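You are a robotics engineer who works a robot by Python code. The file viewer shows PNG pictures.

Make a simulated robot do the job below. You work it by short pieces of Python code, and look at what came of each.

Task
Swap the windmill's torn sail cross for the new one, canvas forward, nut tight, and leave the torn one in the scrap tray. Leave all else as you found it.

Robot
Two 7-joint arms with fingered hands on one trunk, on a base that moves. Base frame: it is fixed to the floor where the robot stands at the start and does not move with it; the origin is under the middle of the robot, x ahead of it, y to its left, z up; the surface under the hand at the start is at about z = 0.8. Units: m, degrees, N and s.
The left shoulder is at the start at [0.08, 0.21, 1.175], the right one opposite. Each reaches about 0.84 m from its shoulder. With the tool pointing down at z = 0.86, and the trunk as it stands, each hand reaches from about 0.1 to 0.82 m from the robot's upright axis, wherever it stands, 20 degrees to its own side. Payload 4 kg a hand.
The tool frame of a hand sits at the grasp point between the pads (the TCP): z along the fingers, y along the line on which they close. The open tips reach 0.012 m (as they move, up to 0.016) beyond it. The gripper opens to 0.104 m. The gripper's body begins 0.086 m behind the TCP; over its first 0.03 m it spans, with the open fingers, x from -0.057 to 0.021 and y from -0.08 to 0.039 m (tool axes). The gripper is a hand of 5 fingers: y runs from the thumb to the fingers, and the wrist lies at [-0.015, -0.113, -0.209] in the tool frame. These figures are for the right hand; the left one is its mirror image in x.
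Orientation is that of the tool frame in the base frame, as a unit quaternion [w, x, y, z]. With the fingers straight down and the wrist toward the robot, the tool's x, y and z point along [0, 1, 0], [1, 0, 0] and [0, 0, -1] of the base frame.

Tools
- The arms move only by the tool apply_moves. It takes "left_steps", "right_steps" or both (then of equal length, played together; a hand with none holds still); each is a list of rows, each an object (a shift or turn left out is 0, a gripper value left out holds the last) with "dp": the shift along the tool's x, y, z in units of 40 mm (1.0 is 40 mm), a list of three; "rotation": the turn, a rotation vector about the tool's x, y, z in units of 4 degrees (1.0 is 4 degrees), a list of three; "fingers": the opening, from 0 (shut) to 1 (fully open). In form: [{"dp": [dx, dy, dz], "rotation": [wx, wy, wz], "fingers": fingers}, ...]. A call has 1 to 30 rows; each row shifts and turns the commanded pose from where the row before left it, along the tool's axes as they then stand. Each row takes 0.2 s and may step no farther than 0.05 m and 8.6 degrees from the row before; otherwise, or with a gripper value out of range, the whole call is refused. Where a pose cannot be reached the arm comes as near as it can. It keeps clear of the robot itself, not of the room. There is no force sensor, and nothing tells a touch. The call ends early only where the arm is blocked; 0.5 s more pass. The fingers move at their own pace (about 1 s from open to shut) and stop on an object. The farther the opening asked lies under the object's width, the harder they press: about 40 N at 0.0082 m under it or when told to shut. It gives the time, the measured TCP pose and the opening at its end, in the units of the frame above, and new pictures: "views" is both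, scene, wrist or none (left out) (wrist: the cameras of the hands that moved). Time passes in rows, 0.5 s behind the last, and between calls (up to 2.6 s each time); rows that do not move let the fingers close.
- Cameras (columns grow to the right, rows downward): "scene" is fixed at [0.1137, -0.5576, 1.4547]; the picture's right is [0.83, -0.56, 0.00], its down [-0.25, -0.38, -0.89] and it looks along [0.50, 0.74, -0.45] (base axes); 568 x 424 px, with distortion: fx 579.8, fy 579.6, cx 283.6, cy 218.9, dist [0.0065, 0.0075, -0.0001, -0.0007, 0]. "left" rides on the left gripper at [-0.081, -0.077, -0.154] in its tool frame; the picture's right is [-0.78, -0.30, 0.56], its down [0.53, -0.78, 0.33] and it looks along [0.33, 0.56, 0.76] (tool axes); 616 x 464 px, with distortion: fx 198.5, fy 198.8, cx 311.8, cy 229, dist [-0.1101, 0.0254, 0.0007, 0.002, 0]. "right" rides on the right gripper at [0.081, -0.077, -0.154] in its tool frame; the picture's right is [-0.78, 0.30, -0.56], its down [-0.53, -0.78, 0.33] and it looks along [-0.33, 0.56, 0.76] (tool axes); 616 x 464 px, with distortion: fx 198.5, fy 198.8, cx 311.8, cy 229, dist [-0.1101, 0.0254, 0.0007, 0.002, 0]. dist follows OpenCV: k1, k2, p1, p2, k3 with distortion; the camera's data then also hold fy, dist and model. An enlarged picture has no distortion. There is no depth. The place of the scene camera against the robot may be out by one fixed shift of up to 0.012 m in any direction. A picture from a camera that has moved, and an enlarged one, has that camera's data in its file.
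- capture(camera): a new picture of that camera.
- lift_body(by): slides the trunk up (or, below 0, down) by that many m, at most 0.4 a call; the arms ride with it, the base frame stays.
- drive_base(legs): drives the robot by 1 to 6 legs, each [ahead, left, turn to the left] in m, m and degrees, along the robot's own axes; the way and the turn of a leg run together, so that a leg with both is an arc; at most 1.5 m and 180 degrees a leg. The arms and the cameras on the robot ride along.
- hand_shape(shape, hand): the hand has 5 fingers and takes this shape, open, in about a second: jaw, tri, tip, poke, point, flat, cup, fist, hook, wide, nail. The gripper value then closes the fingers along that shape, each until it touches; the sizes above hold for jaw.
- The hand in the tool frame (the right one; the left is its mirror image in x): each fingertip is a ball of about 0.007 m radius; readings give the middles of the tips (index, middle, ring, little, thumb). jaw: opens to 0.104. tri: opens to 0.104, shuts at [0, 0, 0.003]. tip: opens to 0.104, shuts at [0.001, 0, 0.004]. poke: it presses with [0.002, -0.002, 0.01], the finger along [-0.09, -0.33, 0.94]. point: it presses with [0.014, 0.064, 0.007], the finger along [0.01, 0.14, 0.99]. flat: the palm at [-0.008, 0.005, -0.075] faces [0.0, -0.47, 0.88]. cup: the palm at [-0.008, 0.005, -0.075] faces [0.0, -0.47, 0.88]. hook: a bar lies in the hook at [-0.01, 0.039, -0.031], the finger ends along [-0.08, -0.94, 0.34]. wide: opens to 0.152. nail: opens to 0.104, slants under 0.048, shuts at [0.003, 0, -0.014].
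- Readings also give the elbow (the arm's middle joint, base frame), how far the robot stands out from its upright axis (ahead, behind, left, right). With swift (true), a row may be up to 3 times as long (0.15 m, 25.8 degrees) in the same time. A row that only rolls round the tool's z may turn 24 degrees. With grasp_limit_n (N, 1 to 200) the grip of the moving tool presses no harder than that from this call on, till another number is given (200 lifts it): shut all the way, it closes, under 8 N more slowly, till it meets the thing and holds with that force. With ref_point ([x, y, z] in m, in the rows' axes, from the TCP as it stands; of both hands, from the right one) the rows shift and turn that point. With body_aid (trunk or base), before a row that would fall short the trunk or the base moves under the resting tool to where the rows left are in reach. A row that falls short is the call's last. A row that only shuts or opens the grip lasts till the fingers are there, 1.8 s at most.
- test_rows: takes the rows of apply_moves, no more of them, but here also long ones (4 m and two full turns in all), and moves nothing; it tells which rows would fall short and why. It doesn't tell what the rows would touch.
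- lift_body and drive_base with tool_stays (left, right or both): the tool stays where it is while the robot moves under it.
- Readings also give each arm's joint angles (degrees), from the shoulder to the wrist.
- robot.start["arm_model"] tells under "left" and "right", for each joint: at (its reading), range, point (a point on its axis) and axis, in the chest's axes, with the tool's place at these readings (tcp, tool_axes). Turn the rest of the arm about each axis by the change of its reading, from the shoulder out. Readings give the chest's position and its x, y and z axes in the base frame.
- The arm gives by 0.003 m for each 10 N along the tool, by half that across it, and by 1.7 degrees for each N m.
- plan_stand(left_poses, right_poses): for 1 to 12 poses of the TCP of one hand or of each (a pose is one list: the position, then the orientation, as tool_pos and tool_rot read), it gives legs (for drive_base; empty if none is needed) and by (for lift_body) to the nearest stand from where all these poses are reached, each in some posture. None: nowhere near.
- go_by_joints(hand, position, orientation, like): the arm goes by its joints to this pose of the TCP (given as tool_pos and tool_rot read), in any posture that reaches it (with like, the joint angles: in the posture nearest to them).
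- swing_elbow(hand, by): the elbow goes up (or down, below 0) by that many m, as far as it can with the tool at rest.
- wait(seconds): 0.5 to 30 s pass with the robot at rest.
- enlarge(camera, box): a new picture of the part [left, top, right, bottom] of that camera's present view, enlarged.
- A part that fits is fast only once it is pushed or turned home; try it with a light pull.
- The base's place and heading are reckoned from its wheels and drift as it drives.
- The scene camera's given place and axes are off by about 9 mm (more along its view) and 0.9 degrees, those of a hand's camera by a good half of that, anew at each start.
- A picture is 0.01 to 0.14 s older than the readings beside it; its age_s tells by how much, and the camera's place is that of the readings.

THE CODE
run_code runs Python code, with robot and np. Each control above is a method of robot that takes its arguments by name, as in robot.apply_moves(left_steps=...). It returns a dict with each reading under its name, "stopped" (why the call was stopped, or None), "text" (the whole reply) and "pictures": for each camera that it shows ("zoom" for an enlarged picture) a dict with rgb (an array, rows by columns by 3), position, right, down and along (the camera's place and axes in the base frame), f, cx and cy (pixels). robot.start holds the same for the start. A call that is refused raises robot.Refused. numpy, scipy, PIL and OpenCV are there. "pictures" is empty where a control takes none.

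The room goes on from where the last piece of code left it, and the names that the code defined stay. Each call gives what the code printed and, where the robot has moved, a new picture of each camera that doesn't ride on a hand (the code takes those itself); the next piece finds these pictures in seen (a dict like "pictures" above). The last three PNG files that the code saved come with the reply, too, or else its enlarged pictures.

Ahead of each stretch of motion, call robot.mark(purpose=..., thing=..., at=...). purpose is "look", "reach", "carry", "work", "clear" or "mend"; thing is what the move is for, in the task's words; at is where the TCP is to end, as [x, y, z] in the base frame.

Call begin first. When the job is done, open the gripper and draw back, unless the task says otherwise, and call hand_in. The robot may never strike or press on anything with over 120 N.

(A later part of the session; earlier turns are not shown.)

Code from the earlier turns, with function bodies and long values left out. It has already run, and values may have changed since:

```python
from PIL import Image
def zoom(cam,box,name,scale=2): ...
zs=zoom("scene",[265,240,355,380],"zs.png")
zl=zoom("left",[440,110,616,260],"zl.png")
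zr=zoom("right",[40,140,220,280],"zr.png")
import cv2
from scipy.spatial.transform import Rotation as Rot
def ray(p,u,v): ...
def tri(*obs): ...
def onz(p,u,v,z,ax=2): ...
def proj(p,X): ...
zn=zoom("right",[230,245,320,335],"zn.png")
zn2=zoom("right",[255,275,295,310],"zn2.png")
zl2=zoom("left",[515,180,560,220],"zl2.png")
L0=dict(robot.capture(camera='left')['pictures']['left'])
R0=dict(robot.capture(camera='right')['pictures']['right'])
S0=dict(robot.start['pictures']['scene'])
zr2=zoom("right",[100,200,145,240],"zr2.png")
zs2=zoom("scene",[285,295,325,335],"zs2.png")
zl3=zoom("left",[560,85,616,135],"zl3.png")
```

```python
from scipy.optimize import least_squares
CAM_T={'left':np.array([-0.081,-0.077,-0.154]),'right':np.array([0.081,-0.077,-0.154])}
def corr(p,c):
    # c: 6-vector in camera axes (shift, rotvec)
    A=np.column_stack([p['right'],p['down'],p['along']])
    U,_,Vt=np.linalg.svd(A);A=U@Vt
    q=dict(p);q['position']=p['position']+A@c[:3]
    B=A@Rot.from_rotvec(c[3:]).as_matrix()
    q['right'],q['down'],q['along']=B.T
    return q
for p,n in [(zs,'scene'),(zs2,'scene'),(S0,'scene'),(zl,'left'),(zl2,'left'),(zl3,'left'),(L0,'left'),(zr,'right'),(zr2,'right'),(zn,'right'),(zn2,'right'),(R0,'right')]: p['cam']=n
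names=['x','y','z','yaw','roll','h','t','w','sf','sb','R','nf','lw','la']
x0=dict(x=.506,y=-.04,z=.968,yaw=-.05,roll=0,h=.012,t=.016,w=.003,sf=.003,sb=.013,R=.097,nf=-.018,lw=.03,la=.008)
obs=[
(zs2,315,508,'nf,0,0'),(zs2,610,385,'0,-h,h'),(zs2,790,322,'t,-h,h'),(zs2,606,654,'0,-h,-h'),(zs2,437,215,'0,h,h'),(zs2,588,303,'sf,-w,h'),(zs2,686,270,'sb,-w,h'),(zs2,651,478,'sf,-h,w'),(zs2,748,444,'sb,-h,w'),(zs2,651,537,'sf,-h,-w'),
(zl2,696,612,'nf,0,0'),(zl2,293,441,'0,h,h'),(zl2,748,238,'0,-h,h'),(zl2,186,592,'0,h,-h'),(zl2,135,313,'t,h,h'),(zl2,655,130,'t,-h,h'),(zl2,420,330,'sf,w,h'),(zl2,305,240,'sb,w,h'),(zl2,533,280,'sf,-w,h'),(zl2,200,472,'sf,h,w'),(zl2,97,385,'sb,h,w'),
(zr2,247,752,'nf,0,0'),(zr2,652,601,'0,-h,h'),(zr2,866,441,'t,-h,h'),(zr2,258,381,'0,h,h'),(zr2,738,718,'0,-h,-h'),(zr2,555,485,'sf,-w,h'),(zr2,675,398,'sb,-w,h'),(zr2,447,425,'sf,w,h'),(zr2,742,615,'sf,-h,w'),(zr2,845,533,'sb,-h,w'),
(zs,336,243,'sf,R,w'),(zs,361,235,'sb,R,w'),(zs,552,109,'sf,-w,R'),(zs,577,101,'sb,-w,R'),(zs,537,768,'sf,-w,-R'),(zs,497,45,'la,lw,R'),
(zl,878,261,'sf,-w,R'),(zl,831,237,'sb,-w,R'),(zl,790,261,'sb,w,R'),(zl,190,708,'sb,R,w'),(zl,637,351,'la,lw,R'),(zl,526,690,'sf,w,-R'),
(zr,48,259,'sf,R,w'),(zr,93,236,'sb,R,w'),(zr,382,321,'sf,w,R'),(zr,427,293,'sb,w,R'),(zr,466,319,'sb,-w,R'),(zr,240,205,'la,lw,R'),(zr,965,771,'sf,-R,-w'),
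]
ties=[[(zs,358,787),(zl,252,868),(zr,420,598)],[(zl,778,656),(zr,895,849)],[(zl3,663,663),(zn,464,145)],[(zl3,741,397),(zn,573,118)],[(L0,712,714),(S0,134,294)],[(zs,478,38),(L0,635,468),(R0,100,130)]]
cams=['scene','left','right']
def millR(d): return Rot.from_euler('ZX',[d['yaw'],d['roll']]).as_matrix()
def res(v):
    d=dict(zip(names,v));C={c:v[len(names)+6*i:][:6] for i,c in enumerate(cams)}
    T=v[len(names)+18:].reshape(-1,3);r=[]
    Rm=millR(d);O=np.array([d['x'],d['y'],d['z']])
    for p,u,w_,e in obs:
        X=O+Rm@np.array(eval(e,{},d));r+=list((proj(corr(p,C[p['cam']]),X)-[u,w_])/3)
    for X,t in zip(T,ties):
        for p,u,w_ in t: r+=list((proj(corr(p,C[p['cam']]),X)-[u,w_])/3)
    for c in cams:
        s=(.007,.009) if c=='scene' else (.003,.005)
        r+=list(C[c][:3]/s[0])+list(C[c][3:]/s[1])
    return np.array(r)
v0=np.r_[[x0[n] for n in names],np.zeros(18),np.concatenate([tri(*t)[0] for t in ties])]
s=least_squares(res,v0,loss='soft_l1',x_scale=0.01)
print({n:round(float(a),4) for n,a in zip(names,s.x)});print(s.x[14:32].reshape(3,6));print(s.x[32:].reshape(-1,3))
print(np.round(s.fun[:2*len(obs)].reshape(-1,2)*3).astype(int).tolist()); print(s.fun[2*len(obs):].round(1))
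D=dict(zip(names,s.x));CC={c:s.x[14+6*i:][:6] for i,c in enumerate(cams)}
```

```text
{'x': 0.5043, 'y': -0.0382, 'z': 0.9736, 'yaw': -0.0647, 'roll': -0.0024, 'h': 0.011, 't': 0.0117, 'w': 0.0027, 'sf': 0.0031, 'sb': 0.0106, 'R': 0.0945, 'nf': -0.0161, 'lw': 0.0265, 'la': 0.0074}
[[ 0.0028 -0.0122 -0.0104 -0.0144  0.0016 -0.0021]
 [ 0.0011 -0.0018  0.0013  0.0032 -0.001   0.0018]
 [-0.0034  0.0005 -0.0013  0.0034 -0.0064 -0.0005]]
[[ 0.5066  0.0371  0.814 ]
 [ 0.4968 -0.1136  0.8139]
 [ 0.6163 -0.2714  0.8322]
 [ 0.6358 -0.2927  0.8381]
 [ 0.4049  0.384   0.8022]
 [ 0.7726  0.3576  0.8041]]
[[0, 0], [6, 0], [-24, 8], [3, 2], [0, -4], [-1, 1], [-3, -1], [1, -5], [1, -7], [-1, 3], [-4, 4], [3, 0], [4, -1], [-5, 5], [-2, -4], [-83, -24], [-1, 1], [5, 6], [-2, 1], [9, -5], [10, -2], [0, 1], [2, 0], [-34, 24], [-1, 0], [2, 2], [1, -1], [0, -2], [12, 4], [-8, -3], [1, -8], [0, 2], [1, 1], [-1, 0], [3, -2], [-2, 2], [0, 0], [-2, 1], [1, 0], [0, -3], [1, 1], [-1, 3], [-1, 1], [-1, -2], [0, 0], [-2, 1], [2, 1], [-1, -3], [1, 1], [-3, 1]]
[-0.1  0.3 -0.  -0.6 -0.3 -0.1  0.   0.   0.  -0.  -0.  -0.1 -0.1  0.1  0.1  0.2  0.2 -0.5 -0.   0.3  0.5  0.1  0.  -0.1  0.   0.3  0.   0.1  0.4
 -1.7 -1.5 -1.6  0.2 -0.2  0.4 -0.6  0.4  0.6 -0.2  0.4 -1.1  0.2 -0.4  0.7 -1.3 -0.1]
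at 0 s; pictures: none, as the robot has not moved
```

```python
AM=robot.start['arm_model']
def q2R(q): return Rot.from_quat([q[1],q[2],q[3],q[0]]).as_matrix()
def R2q(R):
    x,y,z,w=Rot.from_matrix(R).as_quat();return [float(w),float(x),float(y),float(z)]
def rod(a,t):
    K=np.array([[0,-a[2],a[1]],[a[2],0,-a[0]],[-a[1],a[0],0]]);return np.eye(3)+np.sin(t)*K+(1-np.cos(t))*K@K
def fk(h,q,full=False):
    m=AM[h];R=np.eye(3);p=np.zeros(3);P=[];Ax=[]
    for i in range(7):
        a=np.array(m['axis'][i]);a=a/np.linalg.norm(a);c=np.array(m['point'][i])
        P.append(R@c+p);Ax.append(R@a)
        Ri=rod(a,np.radians(q[i]-m['at'][i]));p=p+R@(c-Ri@c);R=R@Ri
    T=np.array(m['tool_axes']).T
    if full: return R@np.array(m['tcp'])+p,R@T,np.array(P),np.array(Ax)
    return R@np.array(m['tcp'])+p,R@T
def ik(h,p,R,q0,it=60,marg=2):
    lim=np.array(AM[h]['range']);lo=lim[:,0]+marg;hi=lim[:,1]-marg;q=np.clip(np.array(q0,float),lo,hi)
    for k in range(it):
        pp,RR,P,Ax=fk(h,q,True)
        e=np.r_[p-pp,0.3*Rot.from_matrix(R@RR.T).as_rotvec()]
        if np.linalg.norm(e)<2e-4:break
        J=np.vstack([np.cross(Ax,pp-P).T,0.3*Ax.T]);free=np.ones(7)
        for _ in range(3):
            Jf=J*free;dq=Jf.T@np.linalg.solve(Jf@Jf.T+1e-4*np.eye(6),e)
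            bad=((q<=lo+1e-6)&(dq<0))|((q>=hi-1e-6)&(dq>0))
            if not bad.any():break
            free[bad]=0
        dq=np.degrees(dq);m=np.abs(dq).max()
        if m>15:dq*=15/m
        q=np.clip(q+dq,lo,hi)
    return q,np.linalg.norm(e)
yaw=D['yaw'];AX=np.array([np.cos(yaw),np.sin(yaw),0]);LF=np.array([-np.sin(yaw),np.cos(yaw),0]);UP=np.array([0,0,1.])
HUB=np.array([D['x'],D['y'],D['z']])
def Rfront(phi):
    # tool z along the axle; phi=0: fingers on top, thumb and wrist below; positive = clockwise seen from the robot
    return rod(AX,np.radians(phi))@np.column_stack([LF,UP,AX])
print(np.linalg.det(Rfront(0)))
rng=np.random.default_rng(0)
def bestik(h,p,R,n=8):
    lim=np.array(AM[h]['range']);out=[]
    for k in range(n):
        q0=np.array(AM[h]['at']) if k==0 else rng.uniform(lim[:,0]*.7,lim[:,1]*.7)
        q,e=ik(h,p,R,q0)
        if e<1e-3: out.append(q)
    return out
for back in (0,0.15,0.25):
  for dz in (0,-0.1):
    ch=np.array([-back,0,1.175+dz]);print('back',back,'dz',dz)
    for phi in range(-180,180,45):
        o=bestik('left',HUB-0.01*AX-ch,Rfront(phi),6)
        print('  ',phi,len(o),[np.round(q).astype(int).tolist() for q in o[:2]])
```

```text
0.9999999999999999
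back 0 dz 0
   -180 4 [[-104, 76, 98, 104, -66, -33, 170], [-35, 23, -19, 104, 149, 89, 41]]
   -135 5 [[-103, 79, 106, 88, -148, -35, -149], [75, -63, -90, 88, -119, -47, -166]]
   -90 3 [[-95, 79, 123, 74, -23, 58, 42], [-94, 80, 125, 74, -25, 59, 43]]
   -45 6 [[-11, 31, -76, 70, -83, -106, 145], [-89, 72, 133, 70, 126, -77, -152]]
   0 5 [[18, 31, -101, 79, -98, -85, 113], [-99, 52, 120, 79, -56, 67, 4]]
   45 5 [[37, 46, -119, 95, -91, -61, 76], [-97, -8, 57, 95, 27, 26, -74]]
   90 4 [[35, 65, -119, 110, -49, -48, 21], [15, 90, -138, 110, -40, -71, 47]]
   135 5 [[17, 89, -117, 114, 5, -62, -24], [-81, 106, 132, 114, 1, -51, 104]]
back 0 dz -0.1
   -180 3 [[-103, 85, 84, 107, -79, -45, 170], [-100, 116, 108, 107, 76, 14, -8]]
   -135 2 [[-54, 39, -5, 93, 116, 103, -1], [-14, 102, -108, 93, -129, 113, 74]]
   -90 6 [[-28, 40, -49, 84, -68, -113, 158], [82, -46, -119, 84, -124, -67, 162]]
   -45 6 [[-6, 48, -87, 86, -70, -113, 131], [77, -36, -108, 86, 30, 55, -29]]
   0 6 [[16, 49, -105, 96, -80, -90, 99], [71, -46, -78, 96, -41, 41, -4]]
   45 6 [[33, 59, -112, 110, -70, -62, 62], [19, 2, -54, 110, 45, 5, -96]]
   90 5 [[33, 78, -106, 121, -24, -50, 9], [-29, 10, 0, 121, 17, -42, -103]]
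   135 6 [[21, 100, -99, 119, 27, -62, -37], [20, 65, -77, 119, -162, 76, 108]]
back 0.15 dz 0
   -180 4 [[-74, 72, 86, 77, -64, -37, 170], [2, 61, -70, 77, 9, -76, -115]]
   -135 3 [[-73, 82, 106, 61, -162, -33, -146], [-25, 99, -145, 61, 63, -74, -106]]
   -90 3 [[-31, 84, -145, 45, -134, 95, 40], [-28, 82, -136, 45, 36, -97, -143]]
   -45 4 [[-19, 47, -64, 40, -73, -90, 162], [-31, 39, -26, 40, 77, 79, -19]]
   0 4 [[0, 43, -77, 50, -96, -74, 132], [-48, 30, 33, 50, 2, 53, -23]]
   45 4 [[21, 45, -87, 68, -108, -43, 101], [-32, 22, 16, 67, -33, 30, -21]]
   90 5 [[28, 51, -86, 82, -49, -12, 11], [24, 39, -69, 82, 10, -7, -64]]
   135 5 [[17, 86, -109, 85, 14, -35, -40], [-15, 32, -13, 85, 10, -52, -131]]
back 0.15 dz -0.1
   -180 5 [[-73, 81, 77, 79, -71, -49, 170], [4, 81, -77, 79, -151, 81, 69]]
   -135 4 [[-71, 103, 119, 66, -8, 35, 37], [-66, 61, 45, 66, 92, 64, -4]]
   -90 6 [[-24, 55, -45, 57, -55, -95, 170], [-72, 65, 71, 57, 32, 53, -1]]
   -45 5 [[-11, 53, -68, 58, -67, -90, 146], [-17, 45, -48, 58, -83, -81, 143]]
   0 4 [[7, 49, -79, 69, -86, -67, 117], [-69, 46, 74, 69, -42, 40, -2]]
   45 5 [[23, 48, -78, 82, -92, -29, 82], [-33, 26, 17, 82, -65, 17, 12]]
   90 5 [[28, 71, -89, 90, -17, -21, -2], [28, 70, -88, 90, -15, -21, -5]]
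   135 4 [[20, 97, -99, 89, 36, -39, -57], [-66, 70, 71, 89, 160, 64, -1]]
back 0.25 dz 0
   -180 3 [[-37, 57, 21, 49, 145, 53, 21], [-53, 75, 80, 49, 106, 35, 2]]
   -135 2 [[-50, 79, 100, 28, -162, -44, -146], [-27, 88, -145, 28, -112, 62, 54]]
   -90 0 []
   -45 0 []
   0 4 [[-23, 57, -67, 4, -95, -71, 159], [-24, 57, -46, 4, 64, 71, -21]]
   45 3 [[3, 55, -77, 37, -117, -46, 124], [-18, 42, 3, 37, -25, 39, -27]]
   90 6 [[9, 51, -56, 54, -44, 8, -6], [-13, 42, -3, 54, -100, 26, 13]]
   135 6 [[8, 87, -112, 58, 31, -17, -54], [-50, 77, 94, 58, 162, 43, -25]]
back 0.25 dz -0.1
   -180 2 [[-45, 112, 140, 52, 17, 19, 26], [-52, 81, 67, 52, 111, 49, 1]]
   -135 5 [[-18, 85, -85, 36, -161, 78, 35], [-52, 79, 67, 36, -117, -52, -170]]
   -90 4 [[-36, 67, -8, 22, 97, 72, 1], [-41, 68, 20, 22, 71, 67, 1]]
   -45 4 [[-23, 64, -60, 24, -67, -76, 163], [-33, 59, -4, 23, 61, 66, -17]]
   0 2 [[-6, 58, -68, 39, -91, -61, 136], [-39, 51, 41, 39, 162, -45, 164]]
   45 5 [[10, 58, -69, 54, -113, -30, 113], [2, 49, -43, 54, -149, -21, 129]]
   90 6 [[17, 72, -80, 63, -11, -4, -9], [3, 52, -34, 63, 61, -22, -122]]
   135 4 [[11, 96, -103, 63, 57, -24, -79], [-48, 75, 66, 63, 161, 55, 1]]
at 0 s; pictures: none, as the robot has not moved
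```

```python
from scipy.spatial.transform import Slerp
from scipy.interpolate import PchipInterpolator
last=robot.start
def meas(h,r=None):
    r=r or last;return np.array(r[h+'_tool_pos']),q2R(r[h+'_tool_rot'])
CMD={h:meas(h) for h in ('left','right')}
def rows_from(p,R,poses,fing=None):
    rows=[]
    for i,(p2,R2) in enumerate(poses):
        row={'dp':(R.T@(p2-p)/0.04).tolist(),'rotation':(np.degrees(Rot.from_matrix(R.T@R2).as_rotvec())/4).tolist()}
        if fing is not None:
            f=fing[i] if hasattr(fing,'__len__') else fing
            if f is not None: row['fingers']=float(f)
        rows.append(row);p,R=p2,R2
    return rows
def path(way,vmax=0.04,wmax=8.0,ease=True,n=None):
    # smooth path through waypoints [(p,R),...]; first is the start
    P=np.array([w[0] for w in way]);Rs=Rot.from_matrix([w[1] for w in way])
    seg=[max(np.linalg.norm(P[i+1]-P[i])/vmax,np.degrees((Rs[i].inv()*Rs[i+1]).magnitude())/wmax,1e-3) for i in range(len(way)-1)]
    t=np.r_[0,np.cumsum(seg)];fp=PchipInterpolator(t,P) if len(way)>2 else (lambda s:P[0]+np.outer(s/t[-1],P[1]-P[0]));fr=Slerp(t,Rs)
    s=np.linspace(0,t[-1],600);pp=fp(s);rr=fr(s)
    c=np.r_[0,np.cumsum(np.maximum(np.linalg.norm(np.diff(pp,axis=0),axis=1)/vmax,np.degrees((rr[:-1].inv()*rr[1:]).magnitude())/wmax)+1e-9)]
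    N=n or int(np.ceil(c[-1]+(1.6 if ease else 0)))
    w=np.ones(N)
    if ease and N>=4: w[0]=w[-1]=0.4;w[1]=w[-2]=0.8
    u=np.cumsum(w)/w.sum()*c[-1];sk=np.clip(np.interp(u,c,s),0,t[-1])
    return list(zip(fp(sk),fr(sk).as_matrix()))
def trace(h,poses,q=None,every=2):
    q=np.array(last[h+'_joint angles']) if q is None else q
    ch=np.array(last['chest position'])
    for i,(p,R) in enumerate(poses):
        q,e=ik(h,p-ch,R,q,marg=0)
        if i%every==0 or i==len(poses)-1:
            _,_,P,_=fk(h,q,True);print(i,p.round(3),q.round().astype(int),'elb',(P[3]+ch).round(2),'wr',(P[5]+ch).round(2),'e',round(e,4))
    return q
p0,R0_=CMD['left']
pre=HUB-0.07*AX
way=[(p0,R0_),(np.array([0.445,0.12,1.08]),Slerp([0,1],Rot.from_matrix([R0_,Rfront(90)]))(0.6).as_matrix()),(np.array([0.42,0.02,1.0]),Rfront(130)),(pre,Rfront(180))]
po=path(way);q=trace('left',po,every=3)
g=HUB-0.018*AX
print('up');trace('left',[(g,Rfront(a)) for a in range(180,271,10)],q)
print('down');trace('left',[(g,Rfront(a)) for a in range(180,-61,-10)],q)
t=robot.test_rows(left_steps=rows_from(p0,R0_,po[2::3]+[(g,Rfront(a)) for a in (180,210,180,135,90,45,0,-30)]));print(t['text'])
```

```text
0 [0.493 0.219 1.166] [  41   87  -40  100   60 -114   36] elb [0.3  0.41 1.14] wr [0.37 0.23 1.37] e 0.0
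3 [0.475 0.186 1.137] [  43   82  -48  119   52 -106   30] elb [0.29 0.42 1.12] wr [0.31 0.19 1.31] e 0.0
6 [0.458 0.153 1.108] [ 46  77 -62 134  36 -95  24] elb [0.27 0.43 1.1 ] wr [0.26 0.17 1.24] e 0.0
9 [0.445 0.12  1.08 ] [ 53  71 -87 143   8 -78  17] elb [0.24 0.45 1.08] wr [0.23 0.16 1.17] e 0.0
12 [0.434 0.088 1.053] [  48   76 -103  142   -3  -74    8] elb [0.26 0.44 1.11] wr [0.22 0.14 1.13] e 0.0
15 [0.425 0.058 1.027] [  41   81 -114  140   -9  -73   -2] elb [0.29 0.42 1.14] wr [0.21 0.13 1.1 ] e 0.0
18 [0.42  0.029 1.005] [  31   88 -120  136   -7  -72  -14] elb [0.33 0.38 1.17] wr [0.21 0.12 1.09] e 0.0
21 [0.422 0.001 0.989] [  14   94 -118  130   13  -80  -29] elb [0.37 0.3  1.21] wr [0.22 0.06 1.09] e 0.0
24 [ 0.43  -0.024  0.977] [  -3   98 -116  119   35  -89  -45] elb [0.38 0.21 1.22] wr [ 0.22 -0.01  1.09] e 0.0
26 [ 0.434 -0.034  0.974] [  -8   98 -117  113   41  -92  -52] elb [0.38 0.18 1.23] wr [ 0.22 -0.04  1.09] e 0.0
up
0 [ 0.486 -0.037  0.974] [  -4   99 -118  106   40  -83  -59] elb [0.38 0.2  1.23] wr [ 0.28 -0.04  1.09] e 0.0001
2 [ 0.486 -0.037  0.974] [ -14  100 -122   99   50  -91  -72] elb [0.37 0.16 1.24] wr [ 0.27 -0.08  1.08] e 0.0
4 [ 0.486 -0.037  0.974] [ -22   99 -127   91   56 -100  -85] elb [0.36 0.11 1.23] wr [ 0.27 -0.11  1.05] e 0.0
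6 [ 0.486 -0.037  0.974] [ -29   96 -134   84   59 -107  -99] elb [0.35 0.08 1.22] wr [ 0.27 -0.13  1.02] e 0.0
8 [ 0.486 -0.037  0.974] [ -35   93 -141   78   60 -113 -112] elb [0.33 0.05 1.21] wr [ 0.27 -0.14  0.98] e 0.0
9 [ 0.486 -0.037  0.974] [ -38   92 -146   75   61 -115 -119] elb [0.32 0.03 1.2 ] wr [ 0.27 -0.14  0.96] e 0.0001
down
0 [ 0.486 -0.037  0.974] [  -4   99 -118  106   40  -83  -59] elb [0.38 0.2  1.23] wr [ 0.28 -0.04  1.09] e 0.0001
2 [ 0.486 -0.037  0.974] [   5   96 -116  112   27  -74  -44] elb [0.37 0.25 1.22] wr [0.28 0.   1.09] e 0.0
4 [ 0.486 -0.037  0.974] [  15   89 -115  116    9  -66  -30] elb [0.37 0.31 1.18] wr [0.28 0.04 1.07] e 0.0
6 [ 0.486 -0.037  0.974] [  25   78 -116  117  -13  -58  -15] elb [0.34 0.35 1.12] wr [0.28 0.07 1.04] e 0.0
8 [ 0.486 -0.037  0.974] [  35   64 -117  114  -37  -48    1] elb [0.29 0.38 1.05] wr [0.28 0.09 1.01] e 0.0
10 [ 0.486 -0.037  0.974] [  45   49 -117  109  -65  -39   25] elb [0.23 0.39 0.99] wr [0.28 0.09 0.97] e 0.0
12 [ 0.486 -0.037  0.974] [  48   40 -118  103  -91  -43   58] elb [0.2  0.37 0.95] wr [0.28 0.08 0.93] e 0.0001
14 [ 0.486 -0.037  0.974] [  44   35 -117   95 -103  -56   81] elb [0.2  0.35 0.94] wr [0.28 0.06 0.9 ] e 0.0001
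16 [ 0.486 -0.037  0.974] [  36   29 -110   88 -107  -68   99] elb [0.19 0.31 0.92] wr [0.28 0.03 0.87] e 0.0
18 [ 0.486 -0.037  0.974] [  23   23  -97   81 -108  -79  114] elb [0.18 0.27 0.9 ] wr [ 0.28 -0.01  0.86] e 0.0001
20 [ 0.486 -0.037  0.974] [   5   23  -82   75 -102  -90  127] elb [0.19 0.24 0.9 ] wr [ 0.28 -0.05  0.86] e 0.0
22 [ 0.486 -0.037  0.974] [ -10   26  -72   72  -92 -101  140] elb [0.21 0.21 0.9 ] wr [ 0.27 -0.08  0.88] e 0.0
24 [ 0.486 -0.037  0.974] [ -19   29  -63   72  -81 -107  154] elb [0.22 0.18 0.91] wr [ 0.27 -0.11  0.9 ] e 0.0
every row is in reach
left fingertips at the last pose, as now bent (base frame): [[0.491, -0.013, 1.027], [0.493, 0.002, 1.02], [0.49, 0.018, 1.012], [0.472, 0.03, 1.002], [0.487, -0.066, 0.923]]
at 0 s; pictures: scene
```

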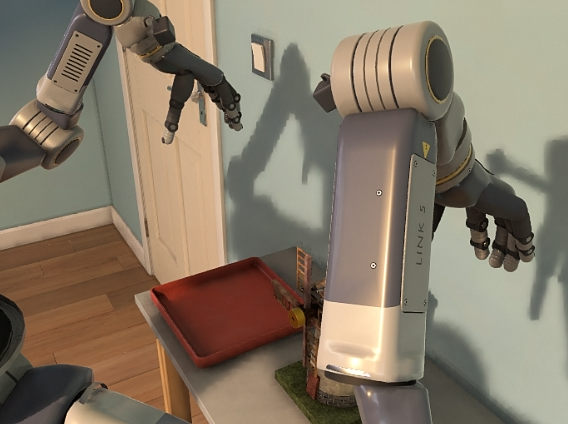

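```python
from scipy.spatial import cKDTree
def box(lo,hi,st=0.006):
    g=[np.linspace(a,b,max(2,int((b-a)/st)+1)) for a,b in zip(lo,hi)];return np.array(np.meshgrid(*g)).reshape(3,-1).T
def cross_pts():
    s=np.vstack([box([.003,-.003,0],[.011,.003,.095],.004),box([.006,0,.027],[.009,.028,.095],.004)])
    return np.vstack([s@rod(np.array([1.,0,0]),k*np.pi/2).T for k in range(4)]+[box([0,-.011,-.011],[.014,.011,.011],.004)])
def mill_pts(cross=True,nut=True):
    P=[box([.024,-.055,-.03],[.13,.055,.04],.008),box([.015,-.05,-.17],[.125,.05,-.03],.008),box([-.005,-.077,-.17],[.15,.077,-.158],.008),box([-.012,-.004,-.004],[.024,.004,.004],.004)]
    if cross:P.append(cross_pts())
    if nut:P.append(box([-.016,-.015,-.015],[0,.015,.015],.005))
    return HUB+np.vstack(P)@np.column_stack([AX,LF,UP]).T
TAB=box([.375,-.9,.802],[.77,.385,.8021],.01)
def hand_sph(h,op=0.104):
    m=1 if h=='right' else -1;S=[];w=op/2+.007
    for x,z in [(.006,.004),(-.011,.004),(-.028,0),(-.043,-.019)]:
        ww=w if x>-.02 else max(w,.03)
        for t in np.linspace(0,1,6): S.append([m*x,ww*(1-t)+.03*t+.012*np.sin(np.pi*t),z*(1-t)-.085*t,.008+.003*t])
    for t in np.linspace(0,1,6): S.append([0,-w*(1-t)-.045*t-.008*np.sin(np.pi*t),.003*(1-t)-.085*t,.008+.012*t])
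    S+=[[-m*.018,-.02,-.105,.045],[-m*.015,-.06,-.145,.045],[-m*.015,-.09,-.18,.05],[-m*.015,-.113,-.209,.06],[m*.081,-.077,-.154,.03]]
    return np.array(S)
def clear(h,poses,pts,op=0.104):
    T=cKDTree(pts);S=hand_sph(h,op);out=[]
    for p,R in poses:
        d=T.query(p+S[:,:3]@R.T)[0]-S[:,3];out.append(int(round(d.min()*1000)))
    return out
n_=np.array([1,0,-1])/np.sqrt(2)
pre=HUB-0.06*AX
way=[(p0,R0_),(np.array([0.455,0.11,1.08]),rod(n_,np.radians(90))@R0_),(pre,Rfront(180))]
po=path(way);q=trace('left',po,every=3)
print(clear('left',po,np.vstack([mill_pts(),TAB]),0.06))
print(clear('left',[(g,Rfront(a)) for a in range(210,-31,-15)],TAB,0.04))
t=robot.test_rows(left_steps=rows_from(p0,R0_,po));print(t['text'])
```

```text
0 [0.494 0.22  1.167] [  40   88  -40   98   61 -115   35] elb [0.3  0.41 1.15] wr [0.38 0.23 1.38] e 0.0001
3 [0.481 0.194 1.146] [  37   90  -47  103   61 -114   24] elb [0.31 0.4  1.16] wr [0.37 0.18 1.36] e 0.0
6 [0.469 0.165 1.123] [  32   92  -57  109   60 -113   14] elb [0.32 0.38 1.17] wr [0.35 0.12 1.32] e 0.0
9 [0.46  0.135 1.099] [  26   94  -67  113   58 -111    4] elb [0.34 0.36 1.19] wr [0.32 0.07 1.29] e 0.0
12 [0.454 0.103 1.074] [  19   96  -78  115   54 -109   -6] elb [0.36 0.33 1.2 ] wr [0.3  0.03 1.24] e 0.0
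15 [0.45  0.069 1.049] [  12   97  -90  116   50 -105  -17] elb [0.37 0.29 1.21] wr [0.27 0.   1.2 ] e 0.0
18 [0.447 0.033 1.022] [   4   98 -101  116   46 -101  -29] elb [0.37 0.25 1.22] wr [ 0.25 -0.02  1.15] e 0.0
21 [ 0.445 -0.005  0.994] [  -3   98 -111  114   43  -95  -42] elb [0.38 0.21 1.22] wr [ 0.24 -0.03  1.11] e 0.0
24 [ 0.444 -0.034  0.974] [  -7   98 -117  112   41  -90  -54] elb [0.38 0.19 1.23] wr [ 0.23 -0.04  1.09] e 0.0001
[235, 223, 209, 194, 177, 158, 140, 122, 106, 92, 82, 70, 55, 44, 40, 39, 40, 36, 26, 24, 27, 30, 32, 36, 38]
[104, 111, 120, 121, 124, 129, 114, 89, 68, 53, 45, 43, 48, 55, 53, 54, 60]
every row is in reach
left fingertips at the last pose, as now bent (base frame): [[0.448, -0.028, 0.916], [0.448, -0.045, 0.915], [0.443, -0.062, 0.914], [0.423, -0.076, 0.917], [0.447, -0.034, 1.033]]
at 0 s; pictures: scene
```

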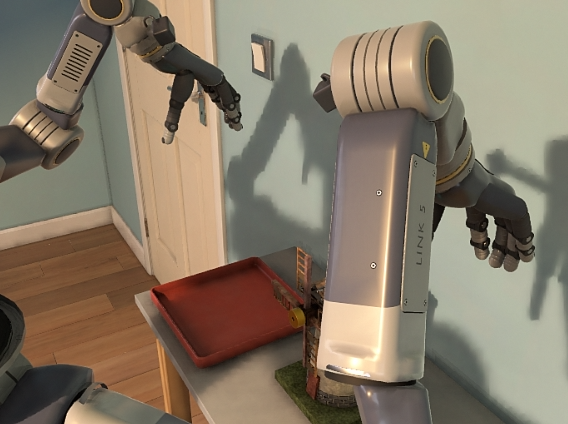

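```python
def show(r,hands=('left','right')):
    print('t',r['time'],'stopped',r['stopped'])
    for h in hands:
        p,R=meas(h,r);pc,Rc=CMD[h]
        print(h,p,'err mm',((p-pc)*1000).round(1),'deg',np.degrees(Rot.from_matrix(R@Rc.T).as_rotvec()).round(1),'w',r[h+'_gripper_width'],'q',np.round(r[h+'_joint angles']).astype(int))
        print('   tips',(np.array(r[h+'_fingertips'])*1000).round(1).tolist())
    print('   base',r['robot x, y, heading'],'chest',r['chest position'])
def go(left=None,right=None,lf=None,rf=None,quiet=False,**kw):
    global last
    n=max(len(left or []),len(right or []));R={}
    for h,po,f in (('left',left,lf),('right',right,rf)):
        if po:
            po=list(po)+[po[-1]]*(n-len(po))
            if f is not None and hasattr(f,'__len__'): f=list(f)+[None]*(n-len(f))
            R[h]=(rows_from(*CMD[h],po,f),po)
    for i in range(0,n,30):
        r=robot.apply_moves(**{h+'_steps':R[h][0][i:i+30] for h in R},**kw);last=r
        for h in R: CMD[h]=R[h][1][min(i+30,n)-1]
        if r['stopped']: print('STOPPED',r['text']);break
    if not quiet: show(r,list(R))
    return r
def cap(c,name=None,scale=2):
    p=dict(robot.capture(camera=c)['pictures'][c]);p['scale']=scale;p['cam']=c
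    if c=='scene' and 'dist' not in p: p['dist']=np.array([0.0065,0.0075,-0.0001,-0.0007,0])
    if name: im=Image.fromarray(p['rgb']);im.resize((im.width*scale,im.height*scale),Image.LANCZOS).save(name)
    return p
def zat(c,X,half,name,scale=2):
    p=cap(c,scale=1);u,v=proj(corr(p,CC[c]),X);H,W=p['rgb'].shape[:2]
    b=[int(max(0,u-half)),int(max(0,v-half*.75)),int(min(W,u+half)),int(min(H,v+half*.75))]
    z=dict(robot.enlarge(camera=c,box=b)['pictures']['zoom']);z['scale']=scale;z['cam']=c
    im=Image.fromarray(z['rgb']);im.resize((int(im.width*scale),int(im.height*scale)),Image.LANCZOS).save(name)
    z['tool']={h:meas(h) for h in ('left','right')};z['tips']={h:np.array(last[h+'_fingertips']) for h in ('left','right')}
    return z
pre=HUB-0.055*AX
way=[(p0,R0_),(np.array([0.455,0.11,1.08]),rod(n_,np.radians(100))@R0_),(pre,Rfront(210))]
po=path(way,wmax=8.4);print(len(po),clear('left',po,np.vstack([mill_pts(),TAB]),0.06))
t=robot.test_rows(left_steps=rows_from(p0,R0_,po));print(t['text'])
if 'every row' in t['text']:
    robot.mark(purpose='reach',thing='nut',at=(HUB-0.018*AX).tolist())
    last=robot.hand_shape(shape='tri',hand='left');show(last,['left'])
    go(left=po,lf=[max(0.5,1-0.05*(i+1)) for i in range(len(po))])
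    a1=cap('left','a1.png');a2=zat('left',HUB-.02*AX,60,'a2.png');a3=zat('right',HUB-.035*AX,45,'a3.png')
```

```text
27 [235, 224, 210, 196, 179, 161, 144, 127, 111, 99, 89, 78, 63, 50, 44, 42, 40, 41, 33, 29, 26, 25, 26, 29, 30, 32, 31]
every row is in reach
left fingertips at the last pose, as now bent (base frame): [[0.455, 0.0, 0.927], [0.456, -0.014, 0.918], [0.451, -0.028, 0.908], [0.431, -0.042, 0.903], [0.45, -0.064, 1.025]]
t 0.9 stopped None
left [0.4954 0.2229 1.1706] err mm [-0.2 -0.3  0.4] deg [0. 0. 0.] w 0.102 q [  40   88  -39   98   61 -116   37]
   tips [[-8.2, 58.3, 3.2], [8.6, 58.9, 3.5], [24.9, -7.7, -50.4], [35.9, -9.0, -56.7], [0.1, -58.2, 2.0]]
   base [0.0031, -0.0018, -0.3] chest [0.0036, -0.001, 1.1751]
t 7.3 stopped None
left [ 0.4501 -0.0334  0.9752] err mm [0.7 1.2 1.6] deg [-0.3 -0.1  0. ] w 0.0514 q [ -22  102 -126  101   58  -99  -72]
   tips [[-8.7, 32.9, 3.8], [9.4, 33.5, 4.1], [24.5, -6.7, -55.5], [36.3, -7.9, -61.9], [0.2, -33.7, 3.1]]
   base [0.0031, -0.0018, -0.3] chest [0.0027, -0.0004, 1.1744]
at 7 s; pictures: scene, a1.png, a2.png, a3.png
```

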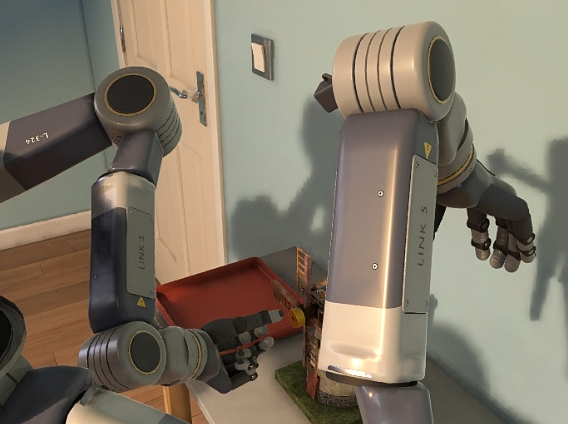

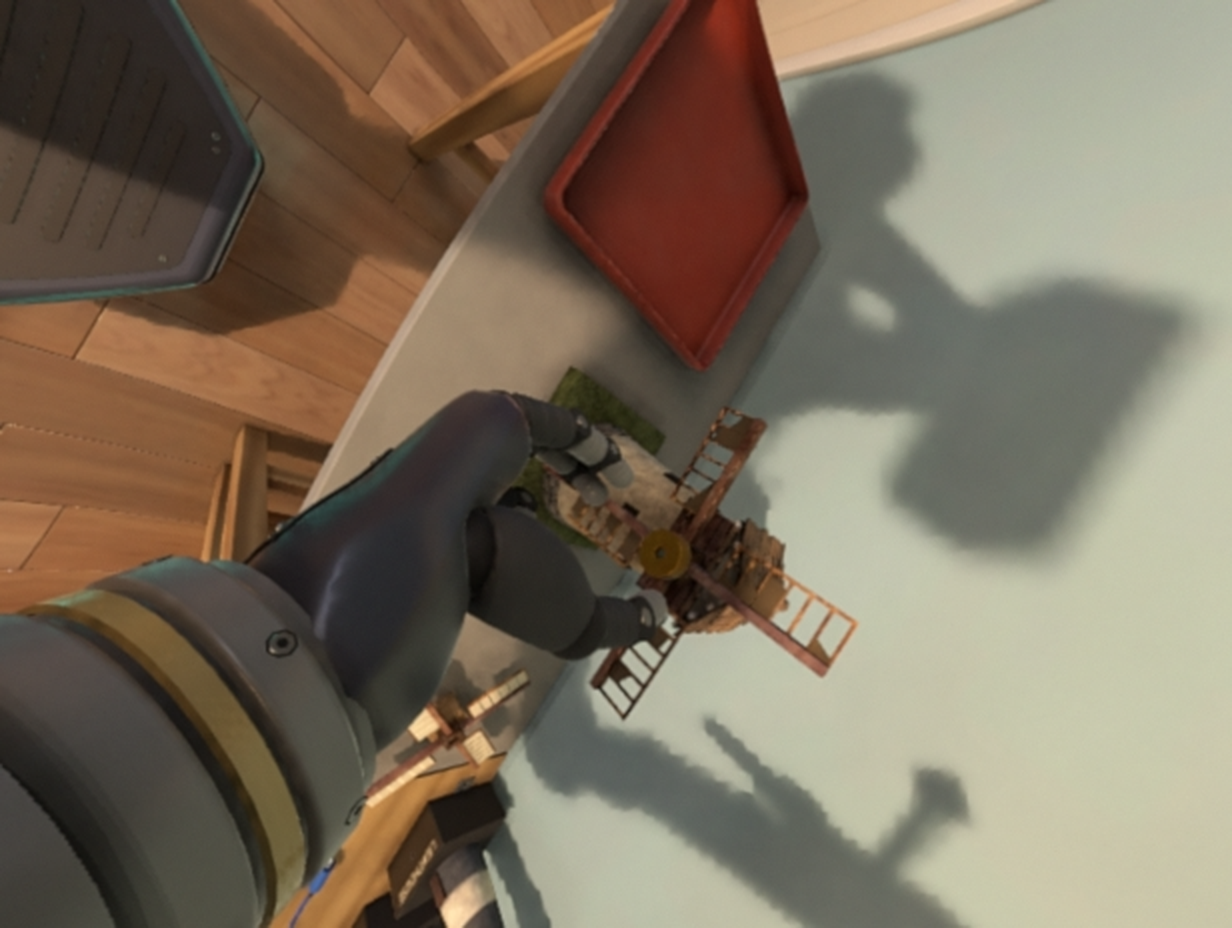

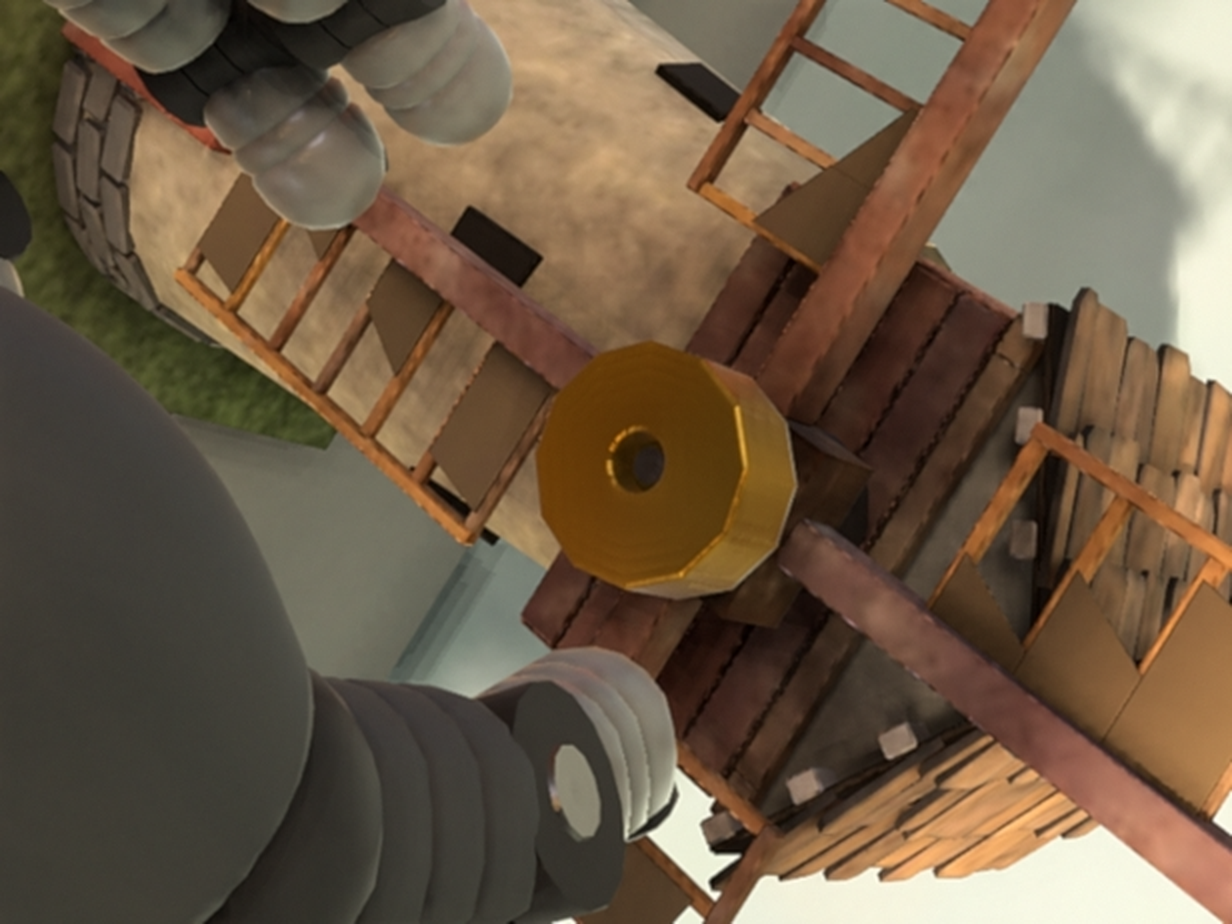

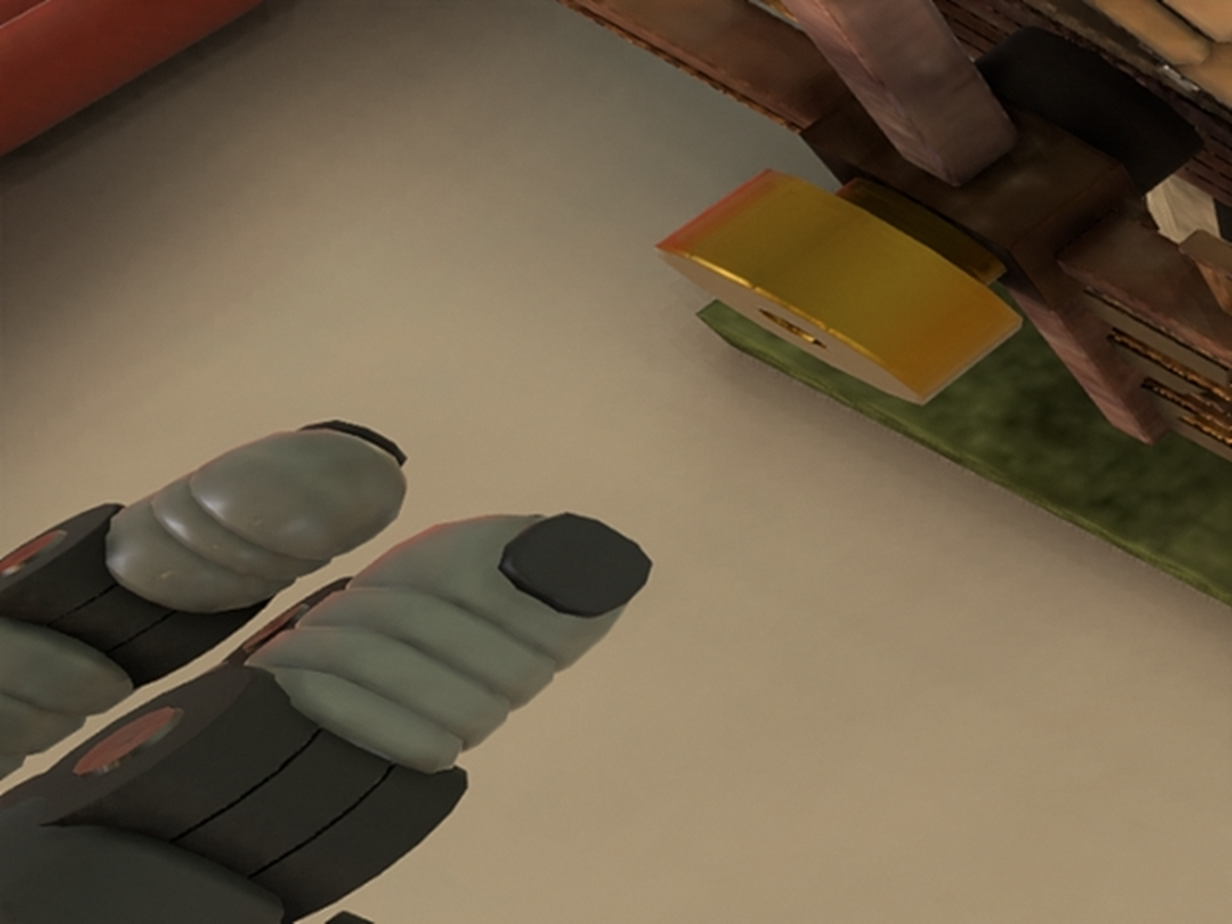

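```python
def tipsW(z,h):
    p,R=z['tool'][h];return p+z['tips'][h]@R.T
print([proj(corr(a2,CC['left']),X).round() for X in tipsW(a2,'left')[[0,1,4]]])
print([proj(corr(a3,CC['right']),X).round() for X in tipsW(a3,'left')[[0,1,4]]])
print('nut pred',proj(corr(a2,CC['left']),HUB+D['nf']*AX))
a4=zat('left',HUB+.005*AX,118,'a4.png')
a5=zat('left',np.array([.566,-.362,.835]),60,'a5.png')
a6=zat('scene',HUB-.035*AX,50,'a6.png')
print([proj(corr(a6,CC['scene']),X).round() for X in tipsW(a6,'left')[[0,1,4]]])
```

```text
[array([444.,  78.]), array([314., 162.]), array([586., 746.])]
[array([284., 507.]), array([487., 602.]), array([485., 608.])]
nut pred [632.2265 456.3863]
[array([362., 508.]), array([425., 637.]), array([517., 338.])]
at 7 s; pictures: a4.png, a5.png, a6.png
```

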